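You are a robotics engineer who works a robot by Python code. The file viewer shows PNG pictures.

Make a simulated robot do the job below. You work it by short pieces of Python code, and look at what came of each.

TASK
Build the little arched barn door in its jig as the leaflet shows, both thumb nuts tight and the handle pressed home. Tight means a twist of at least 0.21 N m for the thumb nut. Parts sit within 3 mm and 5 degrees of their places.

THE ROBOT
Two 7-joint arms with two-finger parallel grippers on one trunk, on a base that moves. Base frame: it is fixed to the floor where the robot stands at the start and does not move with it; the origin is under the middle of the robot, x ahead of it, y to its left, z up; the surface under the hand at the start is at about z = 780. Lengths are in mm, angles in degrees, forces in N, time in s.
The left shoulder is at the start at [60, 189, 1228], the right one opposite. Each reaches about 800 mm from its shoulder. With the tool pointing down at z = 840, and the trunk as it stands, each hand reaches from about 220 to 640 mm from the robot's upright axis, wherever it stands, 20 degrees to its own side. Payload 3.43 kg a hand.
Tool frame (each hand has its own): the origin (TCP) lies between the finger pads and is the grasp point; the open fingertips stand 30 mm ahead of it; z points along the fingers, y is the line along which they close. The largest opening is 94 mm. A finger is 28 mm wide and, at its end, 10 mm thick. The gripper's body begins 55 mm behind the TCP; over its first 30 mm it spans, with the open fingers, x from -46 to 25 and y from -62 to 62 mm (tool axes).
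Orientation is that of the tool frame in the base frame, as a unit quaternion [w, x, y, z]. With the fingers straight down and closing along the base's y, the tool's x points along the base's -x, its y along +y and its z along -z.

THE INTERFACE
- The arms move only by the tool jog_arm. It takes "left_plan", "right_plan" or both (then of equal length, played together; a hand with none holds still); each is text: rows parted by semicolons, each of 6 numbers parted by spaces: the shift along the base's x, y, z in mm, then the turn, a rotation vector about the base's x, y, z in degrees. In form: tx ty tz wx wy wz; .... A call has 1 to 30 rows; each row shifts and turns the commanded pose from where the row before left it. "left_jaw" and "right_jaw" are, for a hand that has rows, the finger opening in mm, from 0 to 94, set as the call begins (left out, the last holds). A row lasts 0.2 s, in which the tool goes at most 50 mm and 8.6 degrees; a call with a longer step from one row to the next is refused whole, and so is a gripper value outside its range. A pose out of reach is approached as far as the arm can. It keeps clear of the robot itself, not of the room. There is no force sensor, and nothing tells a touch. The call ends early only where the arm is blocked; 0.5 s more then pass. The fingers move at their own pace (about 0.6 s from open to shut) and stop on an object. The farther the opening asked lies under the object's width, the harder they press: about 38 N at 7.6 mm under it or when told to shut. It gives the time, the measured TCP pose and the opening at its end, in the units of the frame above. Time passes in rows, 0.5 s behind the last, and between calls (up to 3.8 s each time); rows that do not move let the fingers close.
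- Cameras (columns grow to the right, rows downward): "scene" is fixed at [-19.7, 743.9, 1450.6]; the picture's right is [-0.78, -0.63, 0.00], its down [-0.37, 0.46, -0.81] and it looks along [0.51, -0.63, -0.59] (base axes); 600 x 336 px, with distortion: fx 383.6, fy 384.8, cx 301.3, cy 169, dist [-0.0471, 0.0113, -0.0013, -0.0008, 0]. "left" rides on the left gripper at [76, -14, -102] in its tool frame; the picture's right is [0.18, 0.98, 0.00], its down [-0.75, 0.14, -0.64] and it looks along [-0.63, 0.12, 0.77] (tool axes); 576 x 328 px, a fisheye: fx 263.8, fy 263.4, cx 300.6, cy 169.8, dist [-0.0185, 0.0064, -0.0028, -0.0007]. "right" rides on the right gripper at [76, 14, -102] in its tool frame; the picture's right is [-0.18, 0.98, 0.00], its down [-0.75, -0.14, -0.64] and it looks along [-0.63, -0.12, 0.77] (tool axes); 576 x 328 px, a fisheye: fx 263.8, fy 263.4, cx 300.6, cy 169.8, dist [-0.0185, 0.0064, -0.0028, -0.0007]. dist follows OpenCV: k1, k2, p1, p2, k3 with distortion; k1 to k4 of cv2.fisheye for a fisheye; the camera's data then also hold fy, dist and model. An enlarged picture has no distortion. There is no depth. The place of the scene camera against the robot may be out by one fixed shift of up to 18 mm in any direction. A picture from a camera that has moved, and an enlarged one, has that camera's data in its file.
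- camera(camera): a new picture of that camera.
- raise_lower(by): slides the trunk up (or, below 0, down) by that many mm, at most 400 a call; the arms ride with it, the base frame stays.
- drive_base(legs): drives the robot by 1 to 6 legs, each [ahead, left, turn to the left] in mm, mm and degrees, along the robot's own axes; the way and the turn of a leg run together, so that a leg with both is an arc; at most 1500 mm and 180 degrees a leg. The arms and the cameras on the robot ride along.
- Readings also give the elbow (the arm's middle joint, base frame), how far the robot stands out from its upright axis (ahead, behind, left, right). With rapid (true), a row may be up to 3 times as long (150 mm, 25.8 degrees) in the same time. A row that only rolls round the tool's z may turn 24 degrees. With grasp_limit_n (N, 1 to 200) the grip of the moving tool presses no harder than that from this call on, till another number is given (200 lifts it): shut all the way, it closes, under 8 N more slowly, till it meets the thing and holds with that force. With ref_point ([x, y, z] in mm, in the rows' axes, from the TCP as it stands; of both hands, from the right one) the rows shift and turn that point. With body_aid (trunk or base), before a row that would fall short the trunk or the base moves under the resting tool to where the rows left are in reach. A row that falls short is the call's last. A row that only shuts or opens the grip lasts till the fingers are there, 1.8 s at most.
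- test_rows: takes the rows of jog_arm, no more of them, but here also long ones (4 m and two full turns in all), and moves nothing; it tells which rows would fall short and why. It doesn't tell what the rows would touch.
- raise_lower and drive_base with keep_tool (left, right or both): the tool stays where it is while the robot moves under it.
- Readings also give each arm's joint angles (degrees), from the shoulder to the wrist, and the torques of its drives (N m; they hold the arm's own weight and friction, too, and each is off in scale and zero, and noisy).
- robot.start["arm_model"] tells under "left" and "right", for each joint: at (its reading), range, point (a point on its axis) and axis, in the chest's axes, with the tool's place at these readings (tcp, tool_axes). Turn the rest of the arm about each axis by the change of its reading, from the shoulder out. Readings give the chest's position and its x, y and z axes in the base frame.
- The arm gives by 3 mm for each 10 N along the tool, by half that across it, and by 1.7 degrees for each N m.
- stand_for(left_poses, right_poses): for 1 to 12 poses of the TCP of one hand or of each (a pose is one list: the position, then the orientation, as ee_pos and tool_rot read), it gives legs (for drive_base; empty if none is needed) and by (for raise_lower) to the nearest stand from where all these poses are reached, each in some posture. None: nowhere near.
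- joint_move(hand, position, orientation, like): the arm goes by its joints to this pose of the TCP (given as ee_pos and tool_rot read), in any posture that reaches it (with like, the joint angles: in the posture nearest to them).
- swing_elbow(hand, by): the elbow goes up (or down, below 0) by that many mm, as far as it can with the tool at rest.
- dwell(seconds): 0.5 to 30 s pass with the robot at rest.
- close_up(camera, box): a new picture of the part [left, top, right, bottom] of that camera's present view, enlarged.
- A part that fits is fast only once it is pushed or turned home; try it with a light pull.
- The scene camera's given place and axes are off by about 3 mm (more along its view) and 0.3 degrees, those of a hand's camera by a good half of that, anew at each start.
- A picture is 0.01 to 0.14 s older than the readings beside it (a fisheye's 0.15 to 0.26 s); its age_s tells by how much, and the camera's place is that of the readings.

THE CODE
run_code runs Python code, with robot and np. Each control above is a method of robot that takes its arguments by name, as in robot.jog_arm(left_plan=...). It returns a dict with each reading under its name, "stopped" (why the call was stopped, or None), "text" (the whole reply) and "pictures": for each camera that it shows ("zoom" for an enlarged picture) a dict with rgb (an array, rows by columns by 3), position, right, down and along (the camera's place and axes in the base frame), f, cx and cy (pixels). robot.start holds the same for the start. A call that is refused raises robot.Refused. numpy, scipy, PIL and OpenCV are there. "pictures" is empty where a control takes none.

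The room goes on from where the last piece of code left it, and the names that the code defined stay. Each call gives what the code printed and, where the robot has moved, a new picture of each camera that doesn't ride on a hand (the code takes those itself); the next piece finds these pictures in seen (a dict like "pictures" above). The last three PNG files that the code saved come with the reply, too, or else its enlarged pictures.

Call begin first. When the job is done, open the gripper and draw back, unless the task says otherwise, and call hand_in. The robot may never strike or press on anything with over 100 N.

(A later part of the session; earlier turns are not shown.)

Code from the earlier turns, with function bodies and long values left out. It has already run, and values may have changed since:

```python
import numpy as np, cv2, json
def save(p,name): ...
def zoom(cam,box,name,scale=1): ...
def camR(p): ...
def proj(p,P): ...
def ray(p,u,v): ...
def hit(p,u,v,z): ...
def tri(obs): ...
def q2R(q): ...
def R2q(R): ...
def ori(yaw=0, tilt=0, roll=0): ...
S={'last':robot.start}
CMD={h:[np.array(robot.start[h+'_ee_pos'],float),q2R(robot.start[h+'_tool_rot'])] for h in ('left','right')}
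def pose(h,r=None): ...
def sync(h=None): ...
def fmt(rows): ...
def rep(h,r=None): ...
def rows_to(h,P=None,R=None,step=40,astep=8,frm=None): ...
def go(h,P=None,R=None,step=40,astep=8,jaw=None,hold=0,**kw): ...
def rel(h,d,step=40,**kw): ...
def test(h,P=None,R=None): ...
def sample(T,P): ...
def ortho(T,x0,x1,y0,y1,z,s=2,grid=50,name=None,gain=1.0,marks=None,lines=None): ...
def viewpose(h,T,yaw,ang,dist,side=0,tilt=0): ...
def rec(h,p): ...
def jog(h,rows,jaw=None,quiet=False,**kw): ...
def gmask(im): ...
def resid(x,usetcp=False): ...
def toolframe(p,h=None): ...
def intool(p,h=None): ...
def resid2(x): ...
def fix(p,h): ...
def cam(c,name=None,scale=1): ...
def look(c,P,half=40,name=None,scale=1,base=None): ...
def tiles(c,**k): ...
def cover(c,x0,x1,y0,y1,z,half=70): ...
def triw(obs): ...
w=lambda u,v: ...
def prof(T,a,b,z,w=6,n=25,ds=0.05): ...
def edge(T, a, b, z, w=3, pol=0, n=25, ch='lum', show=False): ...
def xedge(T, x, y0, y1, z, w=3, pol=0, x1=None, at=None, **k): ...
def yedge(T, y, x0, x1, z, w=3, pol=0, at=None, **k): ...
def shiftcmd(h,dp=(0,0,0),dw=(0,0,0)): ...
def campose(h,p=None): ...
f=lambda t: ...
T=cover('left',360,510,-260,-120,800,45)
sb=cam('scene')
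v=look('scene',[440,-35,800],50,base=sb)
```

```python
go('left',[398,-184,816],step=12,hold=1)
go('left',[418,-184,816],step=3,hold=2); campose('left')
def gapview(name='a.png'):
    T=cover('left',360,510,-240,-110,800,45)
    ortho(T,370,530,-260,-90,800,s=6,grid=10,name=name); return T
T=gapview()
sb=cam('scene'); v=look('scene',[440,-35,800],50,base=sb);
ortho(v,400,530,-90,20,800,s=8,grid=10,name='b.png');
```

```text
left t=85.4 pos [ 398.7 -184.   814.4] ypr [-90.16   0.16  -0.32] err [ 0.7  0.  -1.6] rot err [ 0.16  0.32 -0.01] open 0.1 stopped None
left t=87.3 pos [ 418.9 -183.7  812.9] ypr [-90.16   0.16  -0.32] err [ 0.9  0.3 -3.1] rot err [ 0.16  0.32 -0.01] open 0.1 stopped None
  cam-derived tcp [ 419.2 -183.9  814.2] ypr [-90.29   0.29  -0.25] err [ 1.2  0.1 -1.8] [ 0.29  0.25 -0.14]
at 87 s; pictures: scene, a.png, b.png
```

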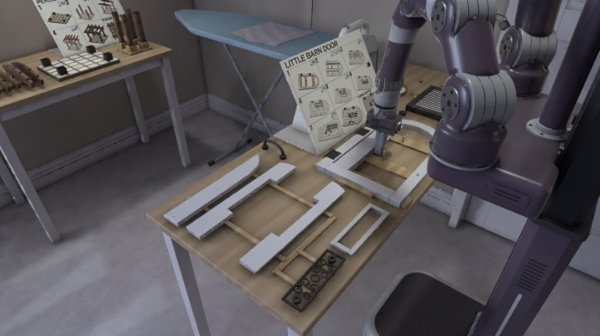

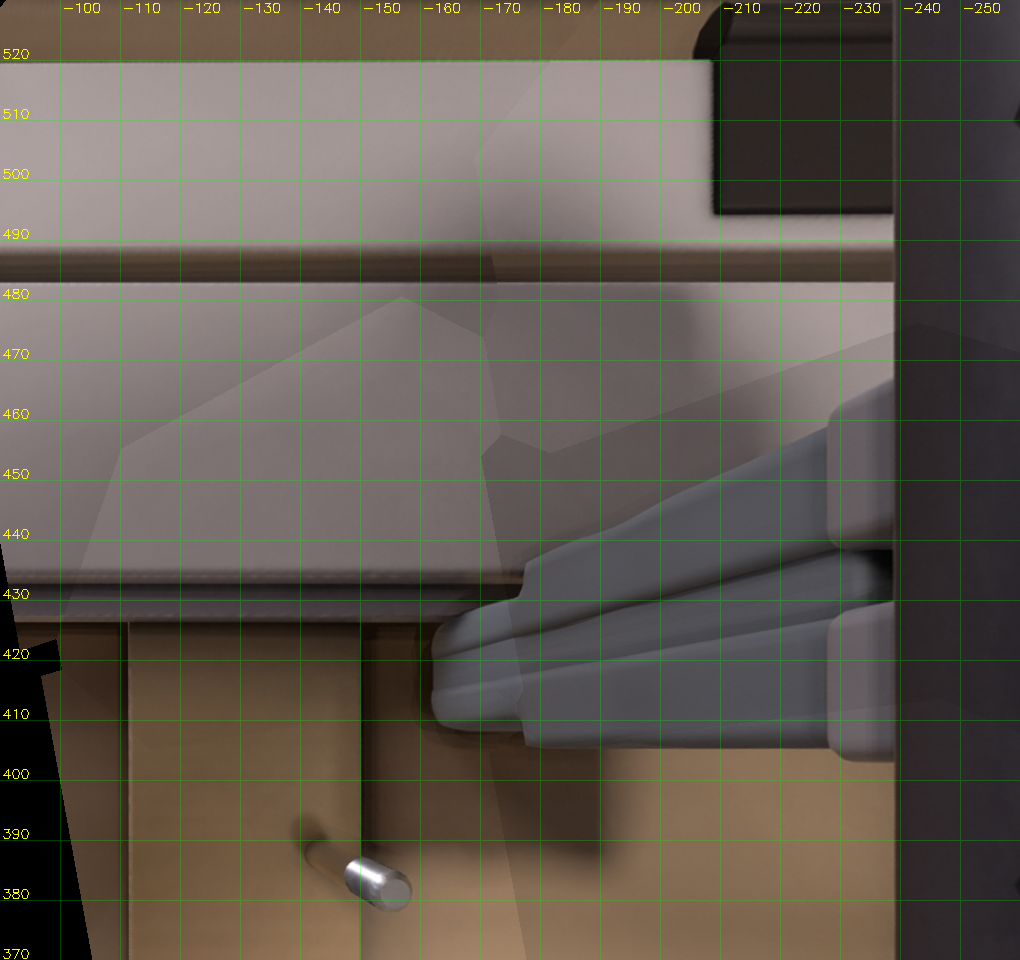

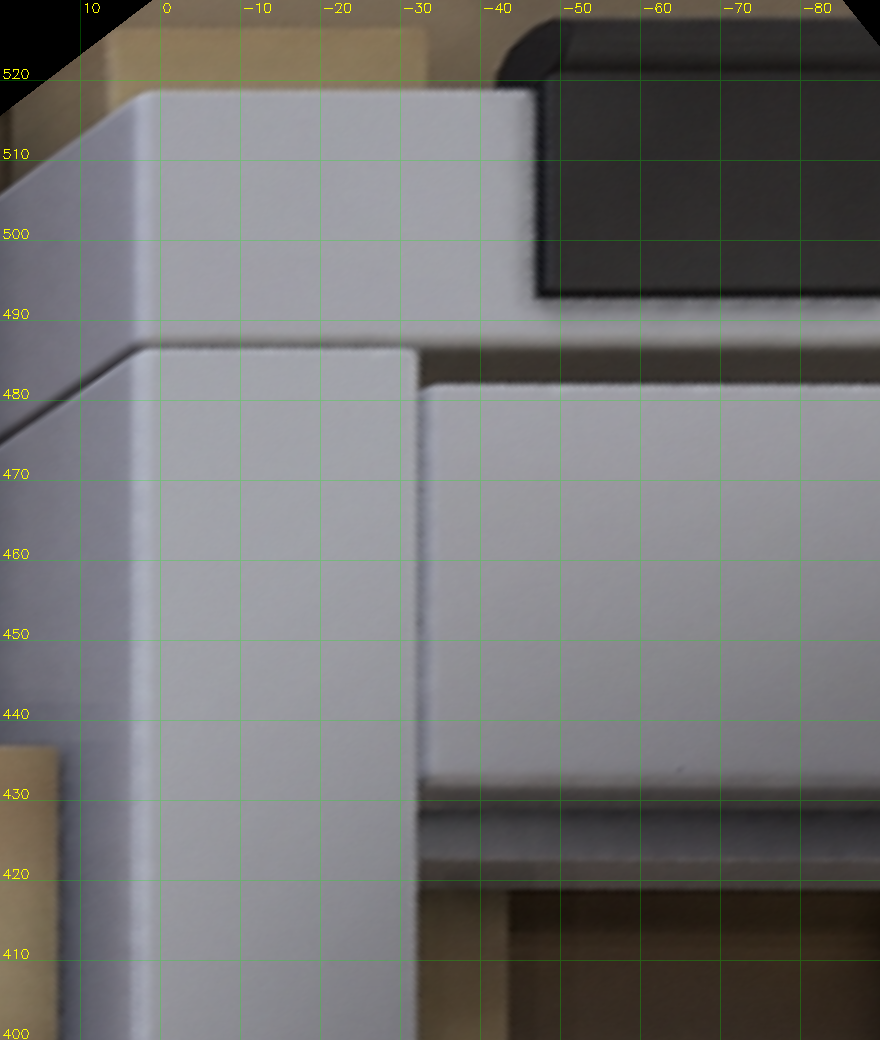

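```python
go('left',[423.5,-184,817],step=2,hold=2); campose('left')
T=gapview()
sb=cam('scene'); v=look('scene',[440,-35,800],50,base=sb);
ortho(v,400,530,-90,20,800,s=8,grid=10,name='b.png');
```

```text
left t=88.6 pos [ 423.4 -184.5  815.6] ypr [-90.16   0.16  -0.32] err [-0.1 -0.5 -1.4] rot err [ 0.16  0.32 -0.01] open 0.1 stopped None
  cam-derived tcp [ 425.  -182.9  814.6] ypr [-90.15   0.18  -0.17] err [ 1.5  1.1 -2.4] [0.18 0.17 0.  ]
at 89 s; pictures: scene, a.png, b.png
```

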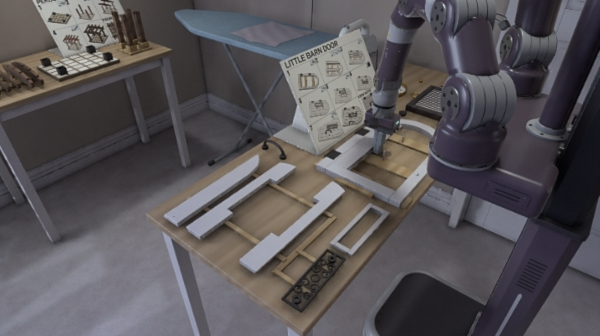

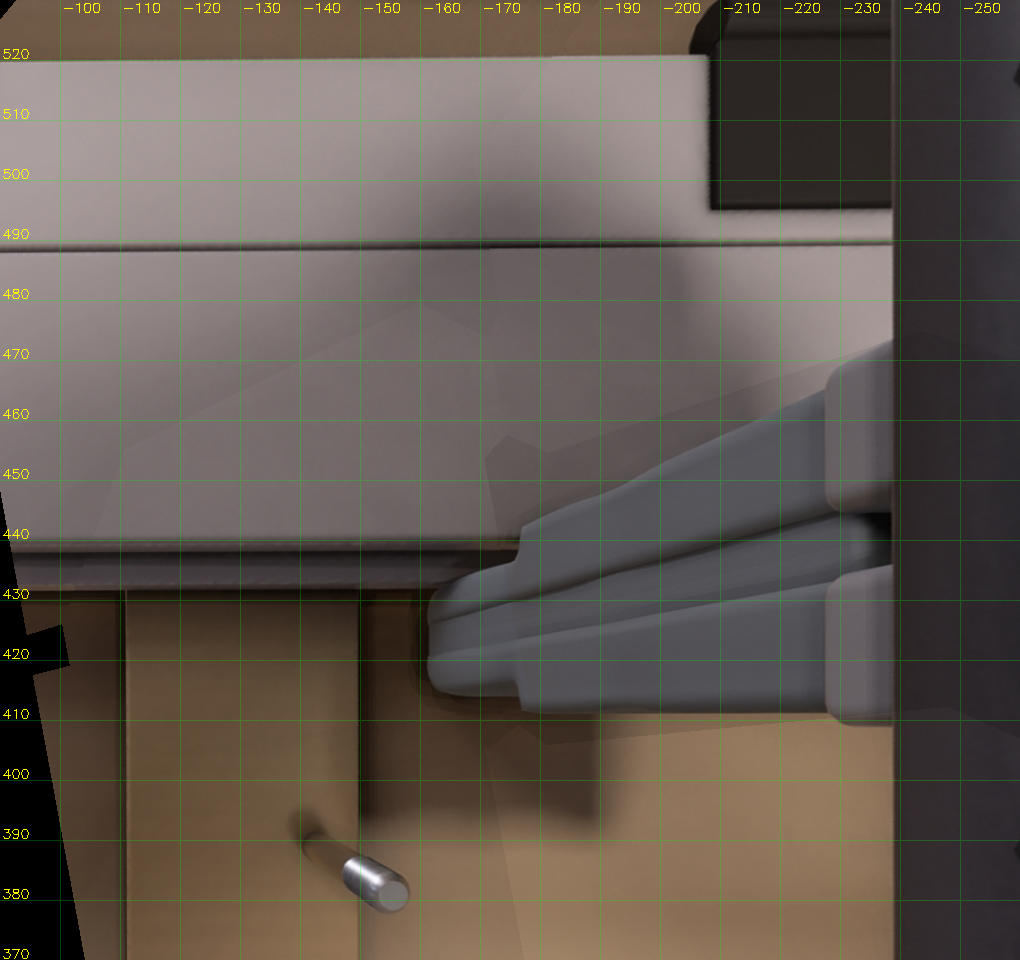

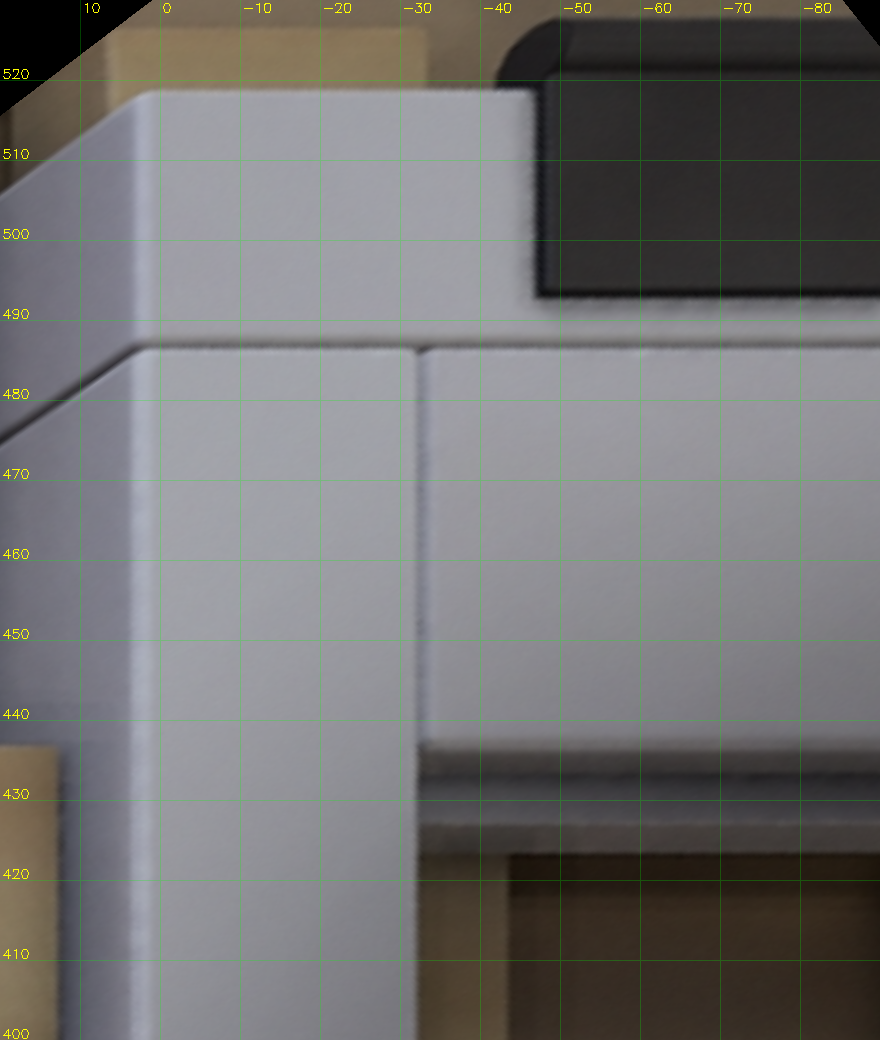

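```python
rel('left',[-5,0,0]); rel('left',[0,0,60],step=20)
go('left',[450,100,890],jaw=76); go('left',[600,255,880],ori(-89))
def tpath(h,pts):
    rows=[]; cur=(CMD[h][0].copy(),CMD[h][1])
    for P,R in pts:
        R=R or cur[1]; rows+=rows_to(h,P,R,40,10,frm=cur); cur=(np.array(P,float),R)
    print(len(rows),robot.test_rows(**{h+'_plan':fmt(rows)})['text'])
tpath('left',[([664,259,850],None),([664,259,818],None),([664,259,850],None),([600,259,870],None)])
```

```text
left t=89.2 pos [ 420.  -185.1  814.3] ypr [-90.16   0.24  -0.24] err [ 1.5 -1.1 -2.7] rot err [ 0.24  0.24 -0.01] open 0.1 stopped None
left t=90.2 pos [ 420.  -183.7  876.3] ypr [-90.16   0.24  -0.08] err [ 1.5  0.3 -0.7] rot err [ 0.24  0.08 -0.01] open 0.1 stopped None
left t=92.4 pos [447.7 101.2 889.9] ypr [-90.32  -0.    -0.49] err [-2.3  1.2 -0.1] rot err [ 0.    0.49 -0.17] open 76.1 stopped None
left t=94.2 pos [598.5 254.9 877.8] ypr [-88.87  -0.32  -0.17] err [-1.5 -0.1 -2.2] rot err [-0.33  0.16  0.13] open 76.1 stopped None
6 left hand would fall short: row 2 (row 2: joint 6 at its end (1 is at the shoulder); short by 11.0 mm and 0.0 degrees; another posture of the arm reaches the last pose; with body_aid the robot looks for a place from which the rows are in reach)
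at 94 s; pictures: scene
```

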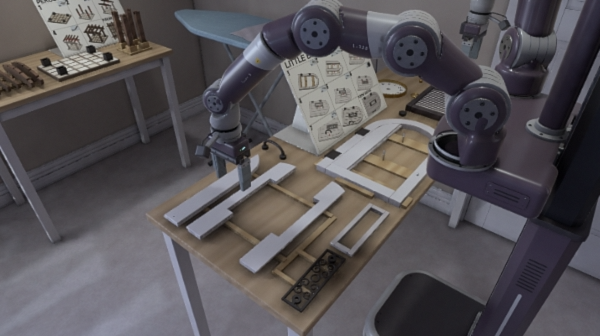

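```python
off={h:(CMD[h][0]-pose(h)[0]) for h in CMD}
r=robot.drive_base(legs=[[0,70,0]]); S['last']=r; print(r['robot x, y, heading'],r['stopped']); sync()
jog('left',[[0]*6]); campose('left')
tpath('left',[([664,259,850],ori(-89)),([664,259,818],None),([664,259,855],None),([600,259,870],None),([330,100,875],ori(-90)),([325,-184,875],None),([325,-184,816],None)])
```

```text
[70.8, -55.1, -0.3] None
left t=96.0 pos [601.7 326.1 878. ] ypr [-89.03   0.     0.  ] err [-0.1 -1.7  0.7] rot err [ 0.16  0.   -0.16] open 76.1 stopped None
  cam-derived tcp [599.7 325.7 877.7] ypr [-89.04   0.04   0.06] err [-2.1 -2.1  0.4] [ 0.21 -0.06 -0.17]
25 every row is in reach
at 96 s; pictures: scene
```

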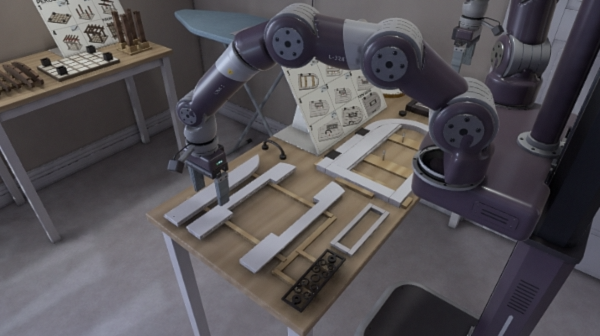

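```python
shiftcmd('left',(-1.1,-1.9,0.5),(0.18,-0.03,-0.16))
go('left',[660,350,860],ori(-89),jaw=70,hold=3); campose('left')
T=cover('left',630,700,350,425,802,45)
print('end',f(yedge(T,415,642,682,802,4,-1,at=664)),'far',f(xedge(T,685,410,370,802,2,-1,at=390)))
ortho(T,600,720,320,440,802,s=6,grid=10,name='b.png')
go('left',[664,259,845],hold=3); campose('left')
T=cover('left',620,705,190,325,802,45)
ortho(T,600,720,165,345,802,s=6,grid=10,name='a.png')
print('near',f(xedge(T,636,320,280,802,2,1,x1=636.6,at=259)),'lip',f(xedge(T,690,320,280,796,2.5,-1,x1=690.6,at=259)))
```

```text
STOPPED/SHORT: None ['left hand out of reach, approached as far as the arm can: row 2 (row 2: joint 6 at its end (1 is at the shoulder); short by 16.0 mm and 0.0 degrees)']
left t=96.9 pos [647.3 344.4 864.3] ypr [-89.03   0.    -0.16] err [-12.7  -5.6   4.3] rot err [-0.    0.16 -0.03] open 70.2 stopped None
Traceback (most recent call last):
  File "code32", line 2, in <module>
    go('left',[660,350,860],ori(-89),jaw=70,hold=3); campose('left')
    ~~^^^^^^^^^^^^^^^^^^^^^^^^^^^^^^^^^^^^^^^^^^^^^
  File "code6", line 30, in go
    return jog(h,rows_to(h,P,R,step,astep)+[[0]*6]*hold,jaw,**kw)
  File "code12", line 10, in jog
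    print('STOPPED/SHORT:',r['stopped'],extra); rep(h); sync(h); raise RuntimeError('move ended early')
                                                                 ^^^^^^^^^^^^^^^^^^^^^^^^^^^^^^^^^^^^^^
RuntimeError: move ended early
at 97 s; pictures: scene
```

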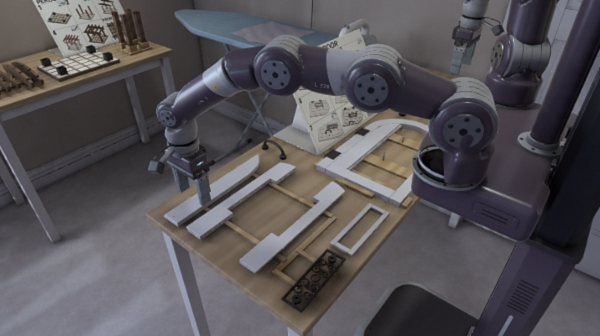

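```python
jog('left',[[0]*6]*2); p=campose('left')
CMD['left'][0]=(p['O']+pose('left')[0])/2
T=cover('left',630,700,360,425,802,45)
print('end',f(yedge(T,415,642,682,802,4,-1,at=664)))
ortho(T,600,720,320,440,802,s=6,grid=10,name='b.png')
go('left',[640,259,860]);go('left',[664,259,845],hold=3); campose('left')
T=cover('left',620,705,190,325,802,45)
ortho(T,600,720,165,345,802,s=6,grid=10,name='a.png')
print('near',f(xedge(T,636,320,280,802,2,1,x1=636.6,at=259)),'lip',f(xedge(T,690,320,280,796,2.5,-1,x1=690.6,at=259)))
```

```text
left t=97.3 pos [646.9 342.5 863.3] ypr [-89.03   0.     0.  ] err [-0.4 -1.9 -1. ] rot err [ 0.   -0.16  0.  ] open 70.2 stopped None
  cam-derived tcp [646.2 344.5 863.7] ypr [-89.07   0.01   0.  ] err [-1.1  0.1 -0.6] [ 0.01 -0.17 -0.05]
end (416.29, 1.04, 0.02)
left t=98.3 pos [642.4 258.6 861.6] ypr [-89.03   0.32   0.  ] err [ 2.4 -0.4  1.6] rot err [ 0.33 -0.16 -0.  ] open 70.2 stopped None
left t=99.2 pos [662.6 258.4 845.7] ypr [-89.03  -0.08  -0.08] err [-1.4 -0.6  0.7] rot err [-0.08 -0.08  0.  ] open 70.2 stopped None
  cam-derived tcp [662.3 258.9 846.3] ypr [-89.17   0.04   0.02] err [-1.7 -0.1  1.3] [ 0.05 -0.18 -0.15]
near (635.58, 0.78, 0.02) lip (691.27, 0.96, 0.02)
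at 99 s; pictures: scene, b.png, a.png
```

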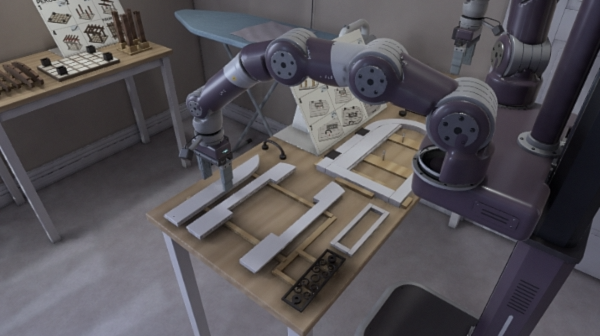

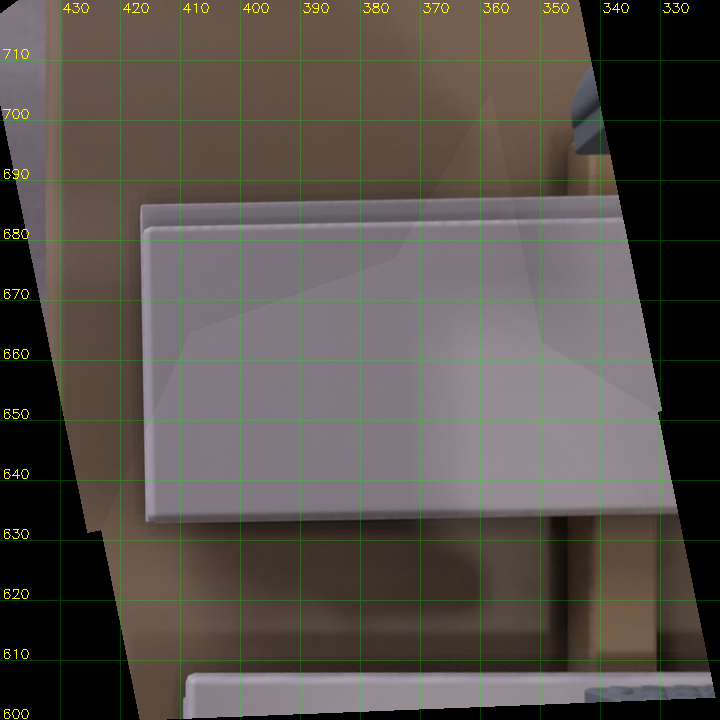

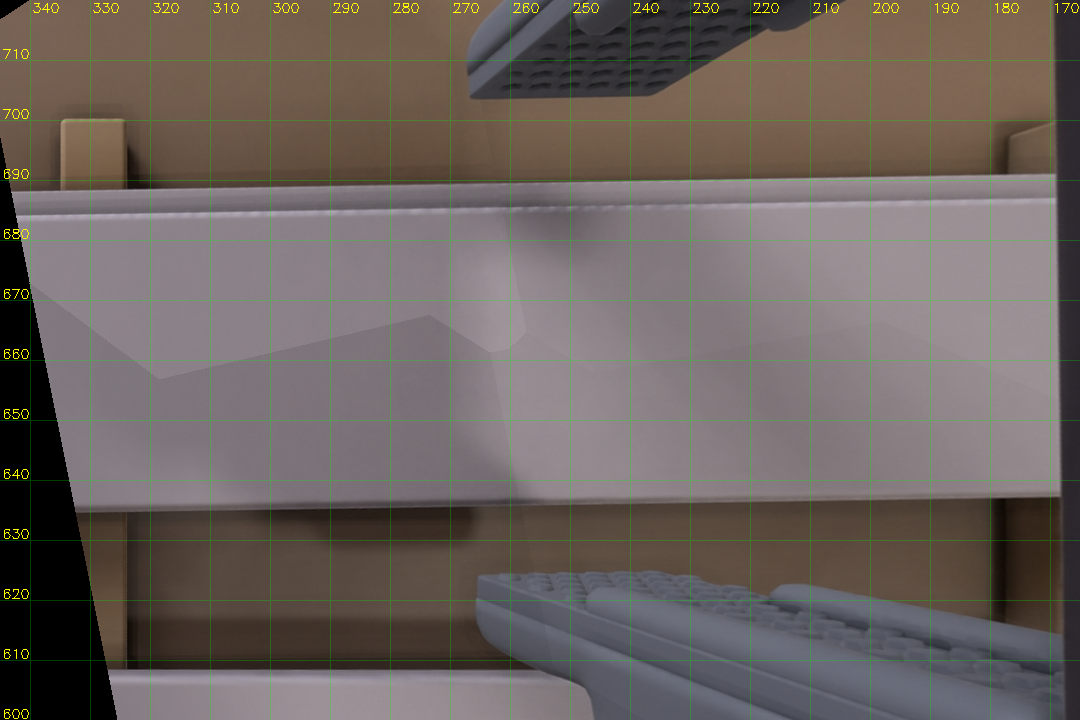

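```python
go('left',[665,259,818],ori(-89.0),step=12,hold=2); campose('left')
r=jog('left',[[0]*6]*5,jaw=44); campose('left')
rel('left',[0,0,38],step=12,hold=1); campose('left')
go('left',[560,259,875],step=25)
go('left',[400,120,875],ori(-90.0),step=25)
go('left',[330,-60,872],step=25)
go('left',[328,-187,872],step=25,hold=1)
go('left',[328,-187,835],step=12,hold=3); campose('left')
T=cover('left',265,390,-250,-110,800,45)
ortho(T,240,400,-270,-90,800,s=6,grid=10,name='a.png')
sb=cam('scene'); v=look('scene',[325,-35,800],55,'b.png',2,base=sb);
```

```text
left t=100.5 pos [666.7 258.6 819.1] ypr [-89.03   0.    -0.16] err [ 1.7 -0.4  1.1] rot err [-0.    0.16 -0.03] open 70.2 stopped None
  cam-derived tcp [666.6 258.2 818.9] ypr [-88.95  -0.07   0.04] err [ 1.6 -0.8  0.9] [-0.07 -0.05  0.05]
left t=102.1 pos [666.3 258.6 819.1] ypr [-89.03  -0.08  -0.24] err [ 1.3 -0.4  1.1] rot err [-0.08  0.24 -0.03] open 54.8 stopped None
  cam-derived tcp [666.1 258.3 818.9] ypr [-88.95  -0.06  -0.07] err [ 1.1 -0.7  0.9] [-0.06  0.07  0.05]
left t=103.3 pos [664.5 258.7 856.9] ypr [-89.03   0.    -0.16] err [-0.5 -0.3  0.9] rot err [-0.    0.16 -0.03] open 54.8 stopped None
  cam-derived tcp [665.8 260.1 857. ] ypr [-88.98   0.01  -0.12] err [0.8 1.1 1. ] [0.01 0.12 0.02]
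left t=104.8 pos [559.1 258.5 875.8] ypr [-88.87   0.08   0.24] err [-0.9 -0.5  0.8] rot err [ 0.08 -0.24  0.13] open 54.8 stopped None
left t=107.1 pos [400.5 122.4 875.7] ypr [-90.     0.24   0.08] err [0.5 2.4 0.7] rot err [ 0.24 -0.08 -0.  ] open 54.8 stopped None
left t=109.2 pos [329.2 -58.1 870.6] ypr [-90.     0.32   0.  ] err [-0.8  1.9 -1.4] rot err [ 0.32  0.   -0.  ] open 54.8 stopped None
left t=111.4 pos [ 328.2 -186.7  870.8] ypr [-89.84   0.16   0.16] err [ 0.2  0.3 -1.2] rot err [ 0.16 -0.16  0.16] open 54.8 stopped None
left t=112.9 pos [ 326.8 -186.5  834.9] ypr [-89.84   0.16   0.16] err [-1.2  0.5 -0.1] rot err [ 0.16 -0.16  0.16] open 54.8 stopped None
  cam-derived tcp [ 327.2 -186.4  835. ] ypr [-89.81   0.3    0.16] err [-0.8  0.6  0. ] [ 0.3  -0.15  0.19]
at 113 s; pictures: scene, a.png, b.png
```

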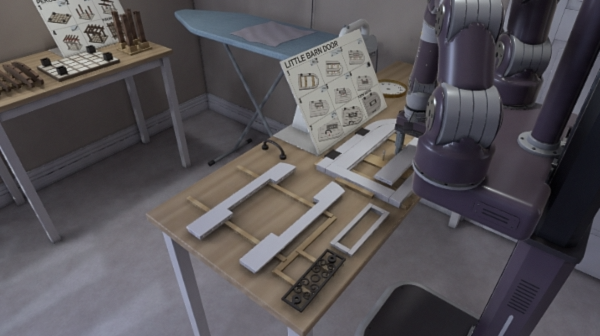

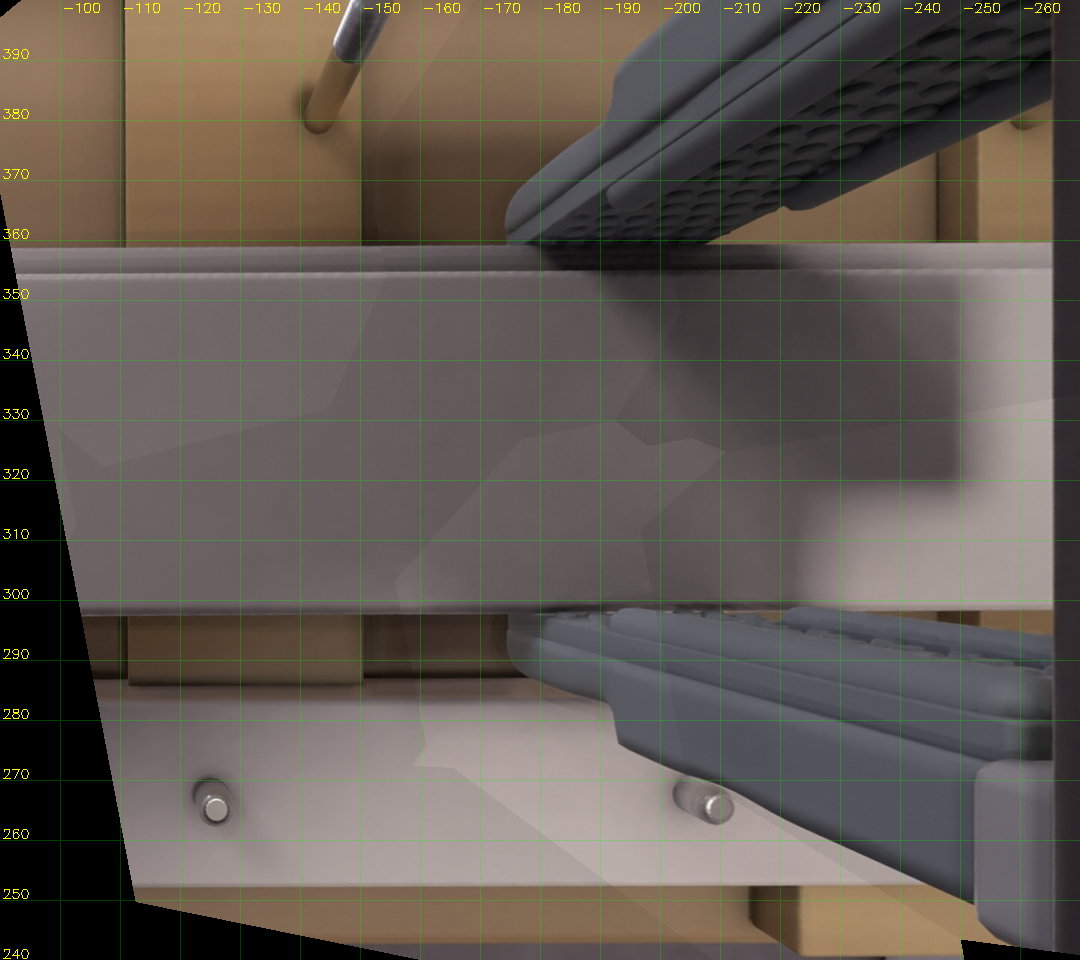

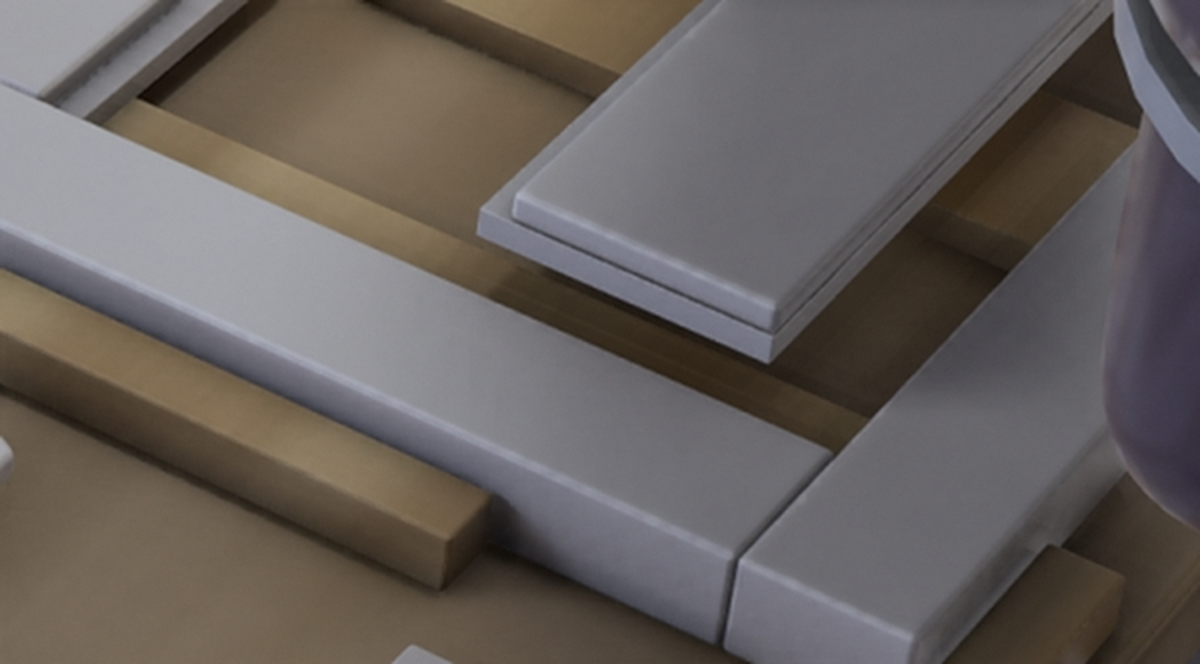

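```python
go('left',[330,-188.5,818],ori(-90.15),step=6,hold=3); campose('left')
sb=cam('scene'); v=look('scene',[325,-35,800],55,'b.png',2,base=sb);
ortho(v,240,380,-90,20,800,s=8,grid=10,name='a.png');
```

```text
left t=114.2 pos [ 329.8 -187.9  816.3] ypr [-89.84   0.16   0.16] err [-0.2  0.6 -1.7] rot err [ 0.16 -0.16  0.31] open 54.8 stopped None
  cam-derived tcp [ 328.5 -188.9  816.7] ypr [-89.89   0.22   0.14] err [-1.5 -0.4 -1.3] [ 0.22 -0.14  0.26]
at 114 s; pictures: scene, b.png, a.png
```

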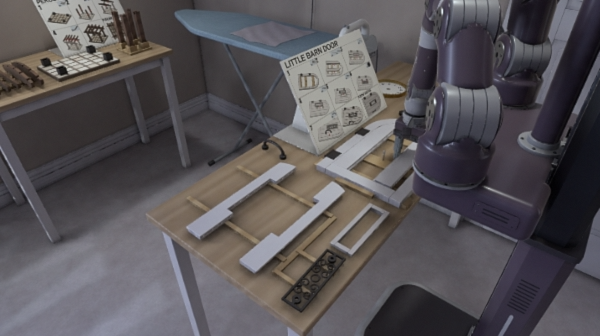

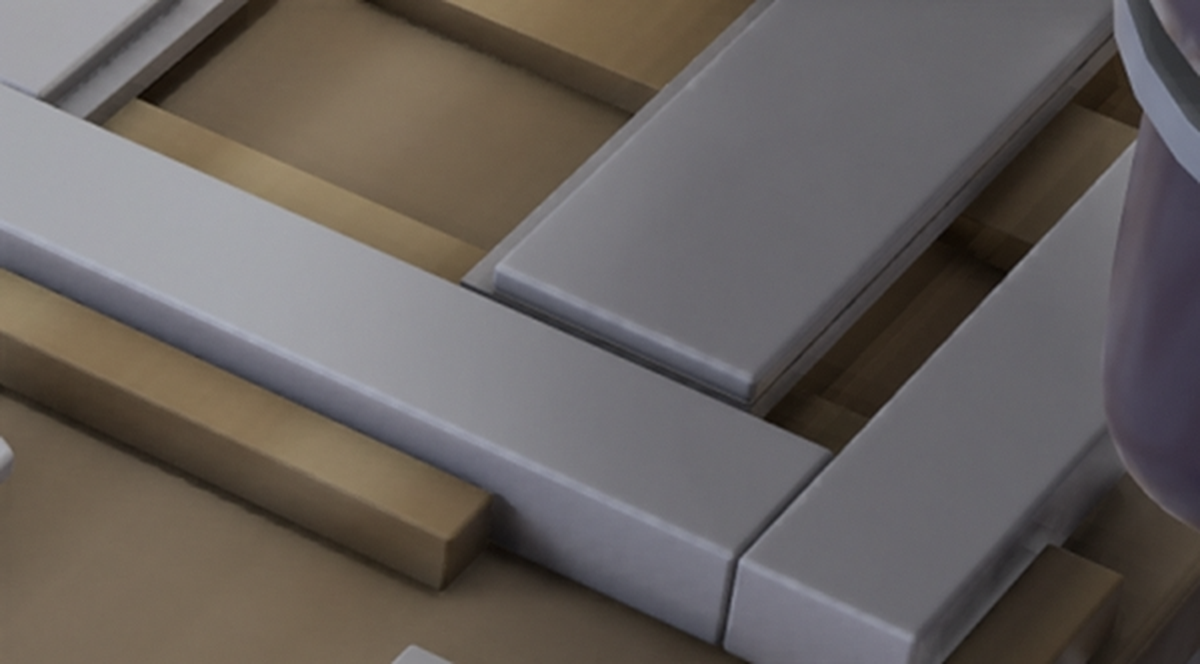

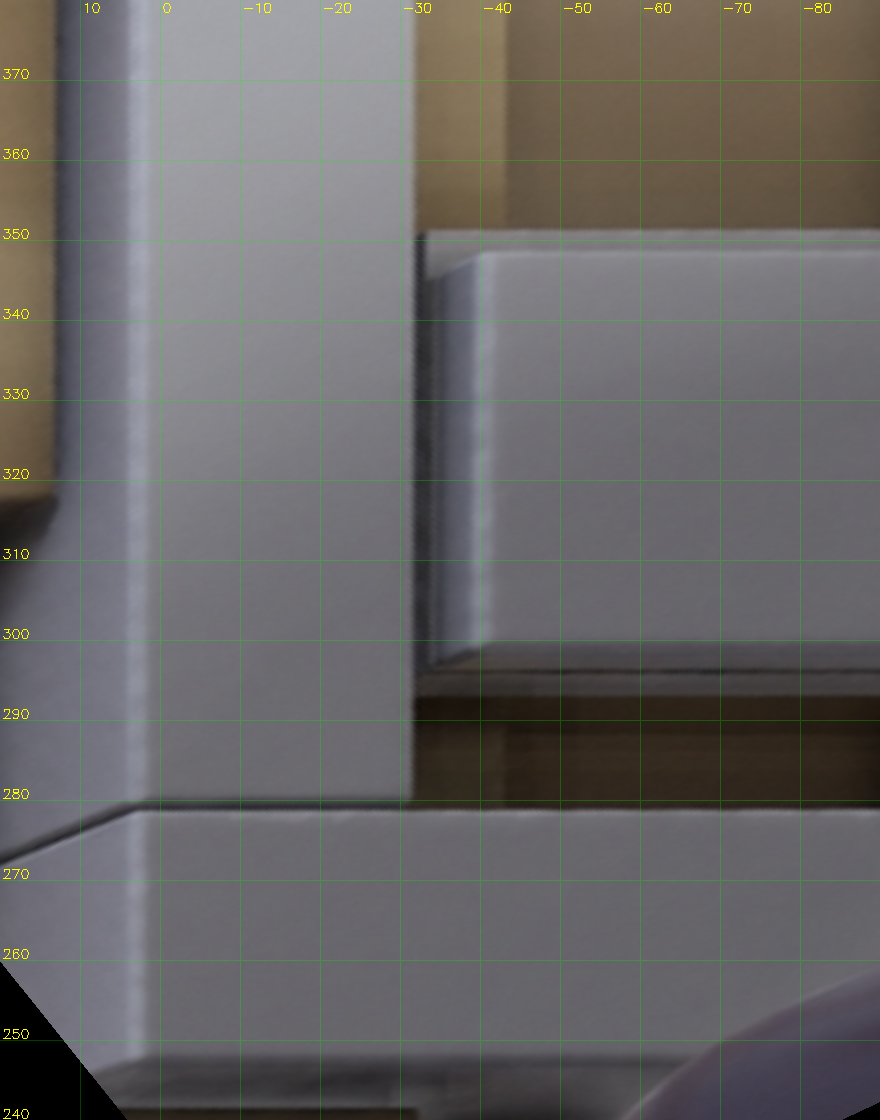

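```python
go('left',[330,-185,817],step=2,hold=2); campose('left')
jog('left',[[0]*6]*3,jaw=61)
rel('left',[0,0,45],step=12,hold=1)
go('left',[375,-186,862],jaw=0,hold=4); campose('left')
T=cover('left',270,450,-250,-120,800,55)
ortho(T,250,460,-270,-90,800,s=5,grid=10,name='b.png');
sb=cam('scene'); v=look('scene',[325,-35,800],55,base=sb);
ortho(v,240,380,-90,20,800,s=8,grid=10,name='a.png');
```

```text
left t=115.1 pos [ 330.  -184.9  816.6] ypr [-89.84   0.16   0.16] err [ 0.   0.1 -0.4] rot err [ 0.16 -0.16  0.31] open 54.8 stopped None
  cam-derived tcp [ 329.8 -184.7  816.2] ypr [-89.88   0.19   0.15] err [-0.2  0.3 -0.8] [ 0.19 -0.15  0.27]
left t=116.1 pos [ 329.9 -185.1  816.8] ypr [-89.84   0.16   0.16] err [-0.1 -0.1 -0.2] rot err [ 0.16 -0.16  0.31] open 60.7 stopped None
left t=117.5 pos [ 330.4 -184.8  862.4] ypr [-89.84   0.16   0.16] err [0.4 0.2 0.4] rot err [ 0.16 -0.16  0.31] open 60.7 stopped None
left t=118.7 pos [ 376.5 -186.3  862.8] ypr [-89.92  -0.     0.16] err [ 1.5 -0.3  0.8] rot err [-0.   -0.16  0.23] open 0.0 stopped None
  cam-derived tcp [ 375.7 -185.2  863.5] ypr [-89.87  -0.06   0.22] err [0.7 0.8 1.5] [-0.06 -0.22  0.28]
at 119 s; pictures: scene, b.png, a.png
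```

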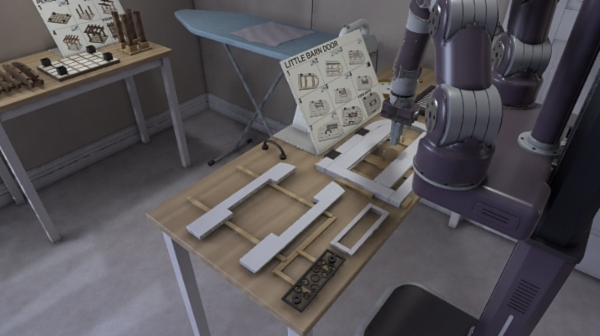

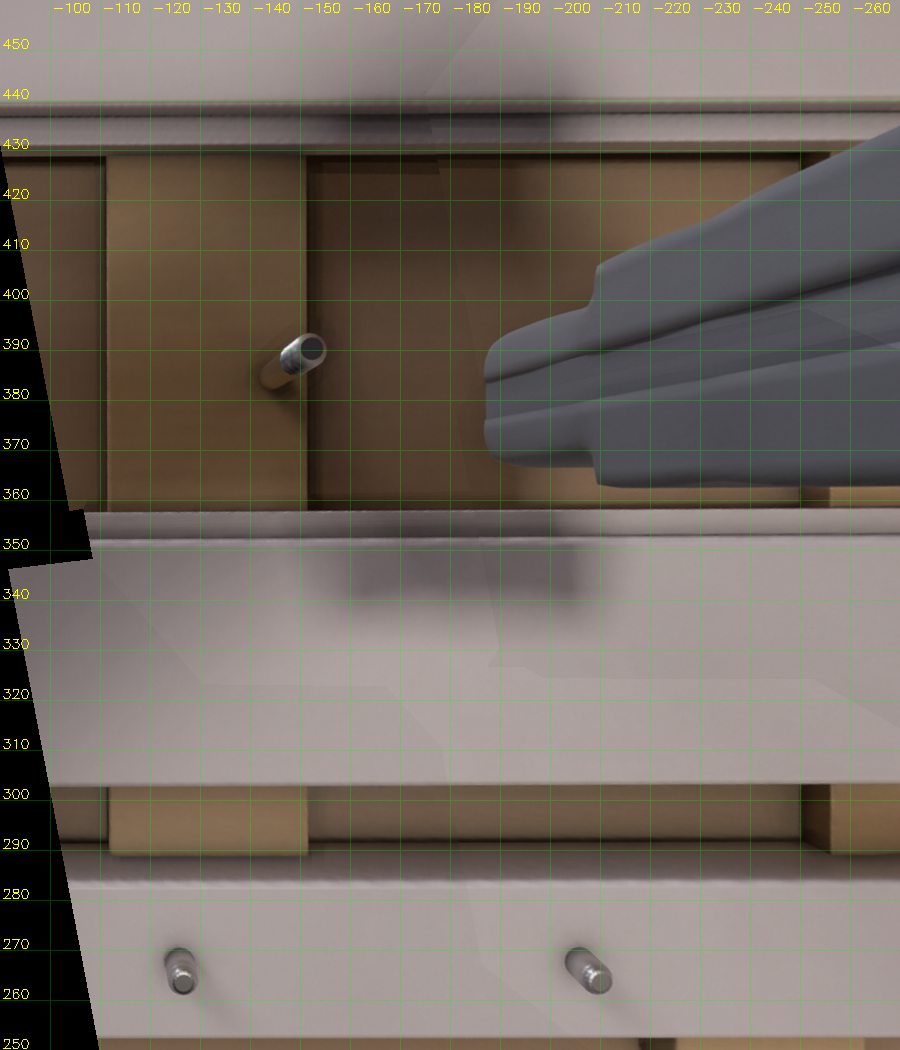

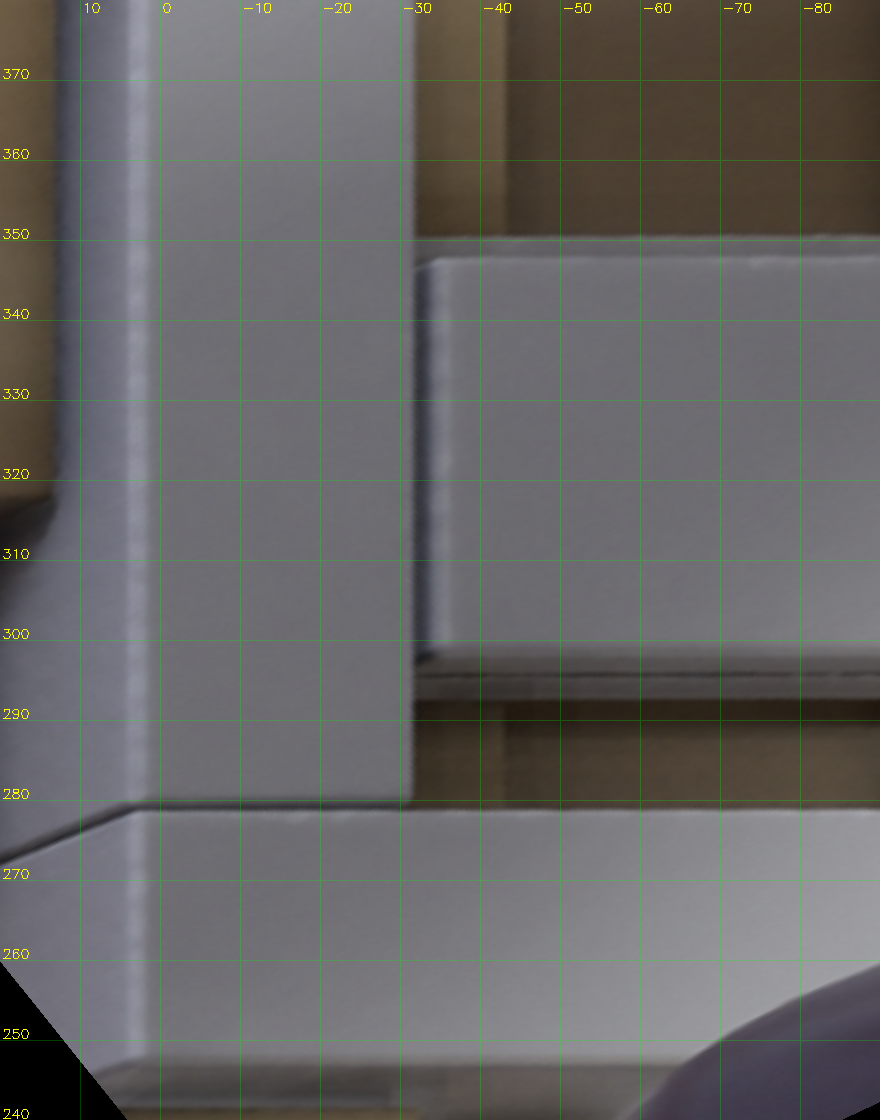

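```python
go('left',[330.3,-185,862],jaw=62,hold=3)
go('left',[330.3,-185,817],step=10,hold=2)
jog('left',[[0]*6]*3,jaw=48)
go('left',[330.3,-183.3,817],hold=2); campose('left')
jog('left',[[0]*6]*3,jaw=61)
rel('left',[0,0,45],step=12,hold=1)
go('left',[375,-186,862],jaw=0,hold=4)
sb=cam('scene'); v=look('scene',[325,-35,800],55,base=sb);
ortho(v,240,380,-90,20,800,s=6,grid=10,name='a.png');
go('left',[375,-184,815],step=12,hold=1)
go('left',[352,-184,815],step=3,hold=2); campose('left')
T=cover('left',260,390,-240,-110,800,45)
ortho(T,240,400,-260,-90,800,s=6,grid=10,name='b.png');
```

```text
left t=120.0 pos [ 332.6 -185.6  862.3] ypr [-90.    -0.08   0.24] err [ 2.3 -0.6  0.3] rot err [-0.08 -0.24  0.15] open 62.3 stopped None
left t=121.5 pos [ 328.5 -184.8  818. ] ypr [-90.    -0.08   0.24] err [-1.8  0.2  1. ] rot err [-0.08 -0.24  0.15] open 62.3 stopped None
left t=122.5 pos [ 328.4 -184.8  818.2] ypr [-90.     0.08   0.24] err [-1.9  0.2  1.2] rot err [ 0.08 -0.24  0.15] open 54.8 stopped None
left t=123.2 pos [ 329.8 -182.5  817.3] ypr [-90.     0.08   0.24] err [-0.5  0.8  0.3] rot err [ 0.08 -0.24  0.15] open 54.8 stopped None
  cam-derived tcp [ 329.1 -183.   818.8] ypr [-89.86   0.08   0.23] err [-1.2  0.3  1.8] [ 0.08 -0.23  0.29]
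left t=124.2 pos [ 330.2 -182.3  817.6] ypr [-90.16   0.16   0.16] err [-0.1  1.   0.6] rot err [ 0.16 -0.16 -0.01] open 60.4 stopped None
left t=125.4 pos [ 330.9 -181.4  862.9] ypr [-90.16   0.16   0.16] err [0.6 1.9 0.9] rot err [ 0.16 -0.16 -0.01] open 60.4 stopped None
left t=126.7 pos [ 375.  -187.7  859.7] ypr [-90.     0.08   0.24] err [ 0.  -1.7 -2.3] rot err [ 0.08 -0.24  0.15] open 0.0 stopped None
left t=128.1 pos [ 374.4 -182.3  813.1] ypr [-90.     0.08   0.24] err [-0.6  1.7 -1.9] rot err [ 0.08 -0.24  0.15] open 0.0 stopped None
left t=130.1 pos [ 353.1 -184.2  813.8] ypr [-90.16   0.     0.32] err [ 1.1 -0.2 -1.2] rot err [-0.   -0.32 -0.01] open 0.0 stopped None
  cam-derived tcp [ 351.7 -184.3  814.8] ypr [-90.2   -0.01   0.37] err [-0.3 -0.3 -0.2] [-0.01 -0.37 -0.05]
at 130 s; pictures: scene, a.png, b.png
```

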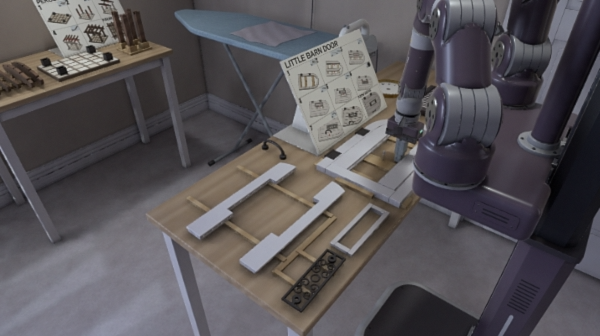

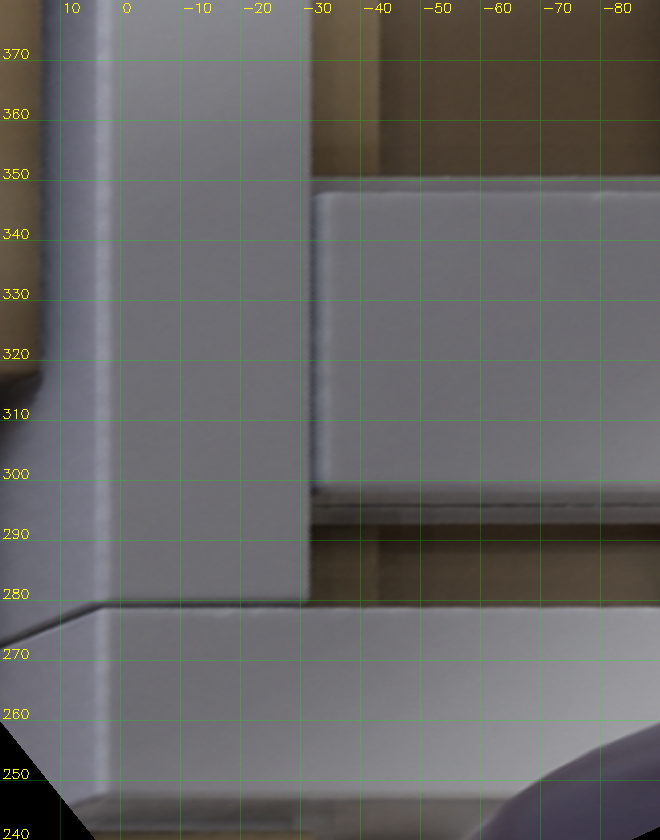

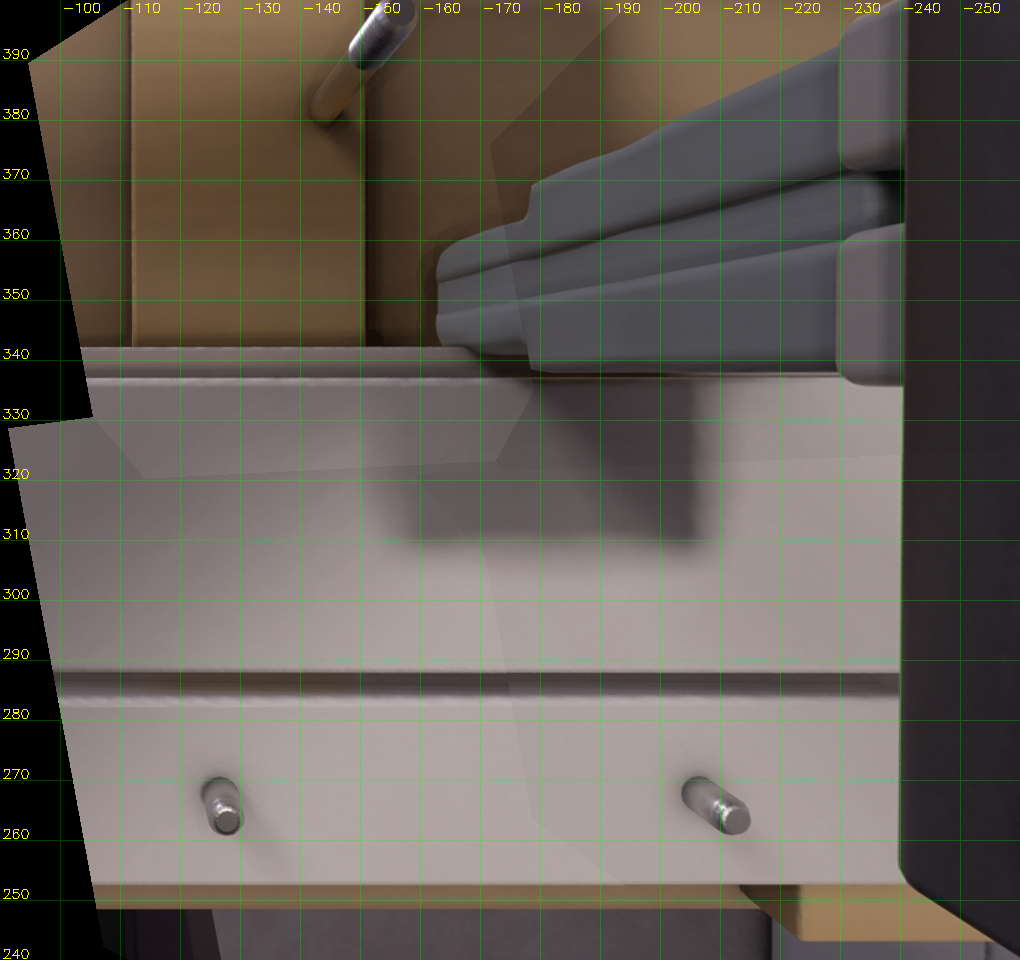

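```python
go('left',[347.3,-184,815.5],step=2,hold=2); campose('left')
rel('left',[6,0,0]); rel('left',[0,0,60],step=20)
go('left',[400,-90,900],jaw=94,hold=3); campose('left')
TS0=cover('left',265,505,-230,-15,800,60)
ortho(TS0,240,530,-240,10,800,s=4,grid=10,name='a.png');
go('left',[400,-290,900],hold=3); campose('left')
TS1=cover('left',265,505,-400,-220,800,60)
ortho(TS1,240,530,-440,-190,800,s=4,grid=10,name='b.png');
```

```text
left t=131.2 pos [ 348.5 -182.9  816.4] ypr [-90.16  -0.08   0.41] err [1.2 1.1 0.9] rot err [-0.08 -0.41 -0.01] open 0.0 stopped None
  cam-derived tcp [ 347.3 -181.8  815.1] ypr [-90.08  -0.02   0.41] err [ 0.   2.2 -0.4] [-0.02 -0.41  0.07]
left t=131.8 pos [ 351.9 -183.9  815.3] ypr [-90.16  -0.08   0.24] err [-1.4  0.1 -0.2] rot err [-0.08 -0.24 -0.01] open 0.0 stopped None
left t=132.9 pos [ 351.4 -183.6  876.5] ypr [-90.08   0.     0.16] err [-1.9  0.4  1. ] rot err [-0.   -0.16  0.07] open 0.0 stopped None
left t=134.3 pos [400.8 -88.1 899.4] ypr [-90.08   0.16   0.16] err [ 0.8  1.9 -0.6] rot err [ 0.16 -0.16  0.07] open 94.2 stopped None
  cam-derived tcp [399.3 -87.3 899.7] ypr [-90.16  -0.01   0.38] err [-0.7  2.7 -0.3] [-0.01 -0.38 -0.01]
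left t=136.1 pos [ 403.3 -288.3  899.7] ypr [-90.     0.08  -0.08] err [ 3.3  1.7 -0.3] rot err [0.08 0.08 0.15] open 94.2 stopped None
  cam-derived tcp [ 402.8 -286.9  899.7] ypr [-90.19   0.1    0.09] err [ 2.8  3.1 -0.3] [ 0.1  -0.09 -0.04]
at 136 s; pictures: scene, a.png, b.png
```

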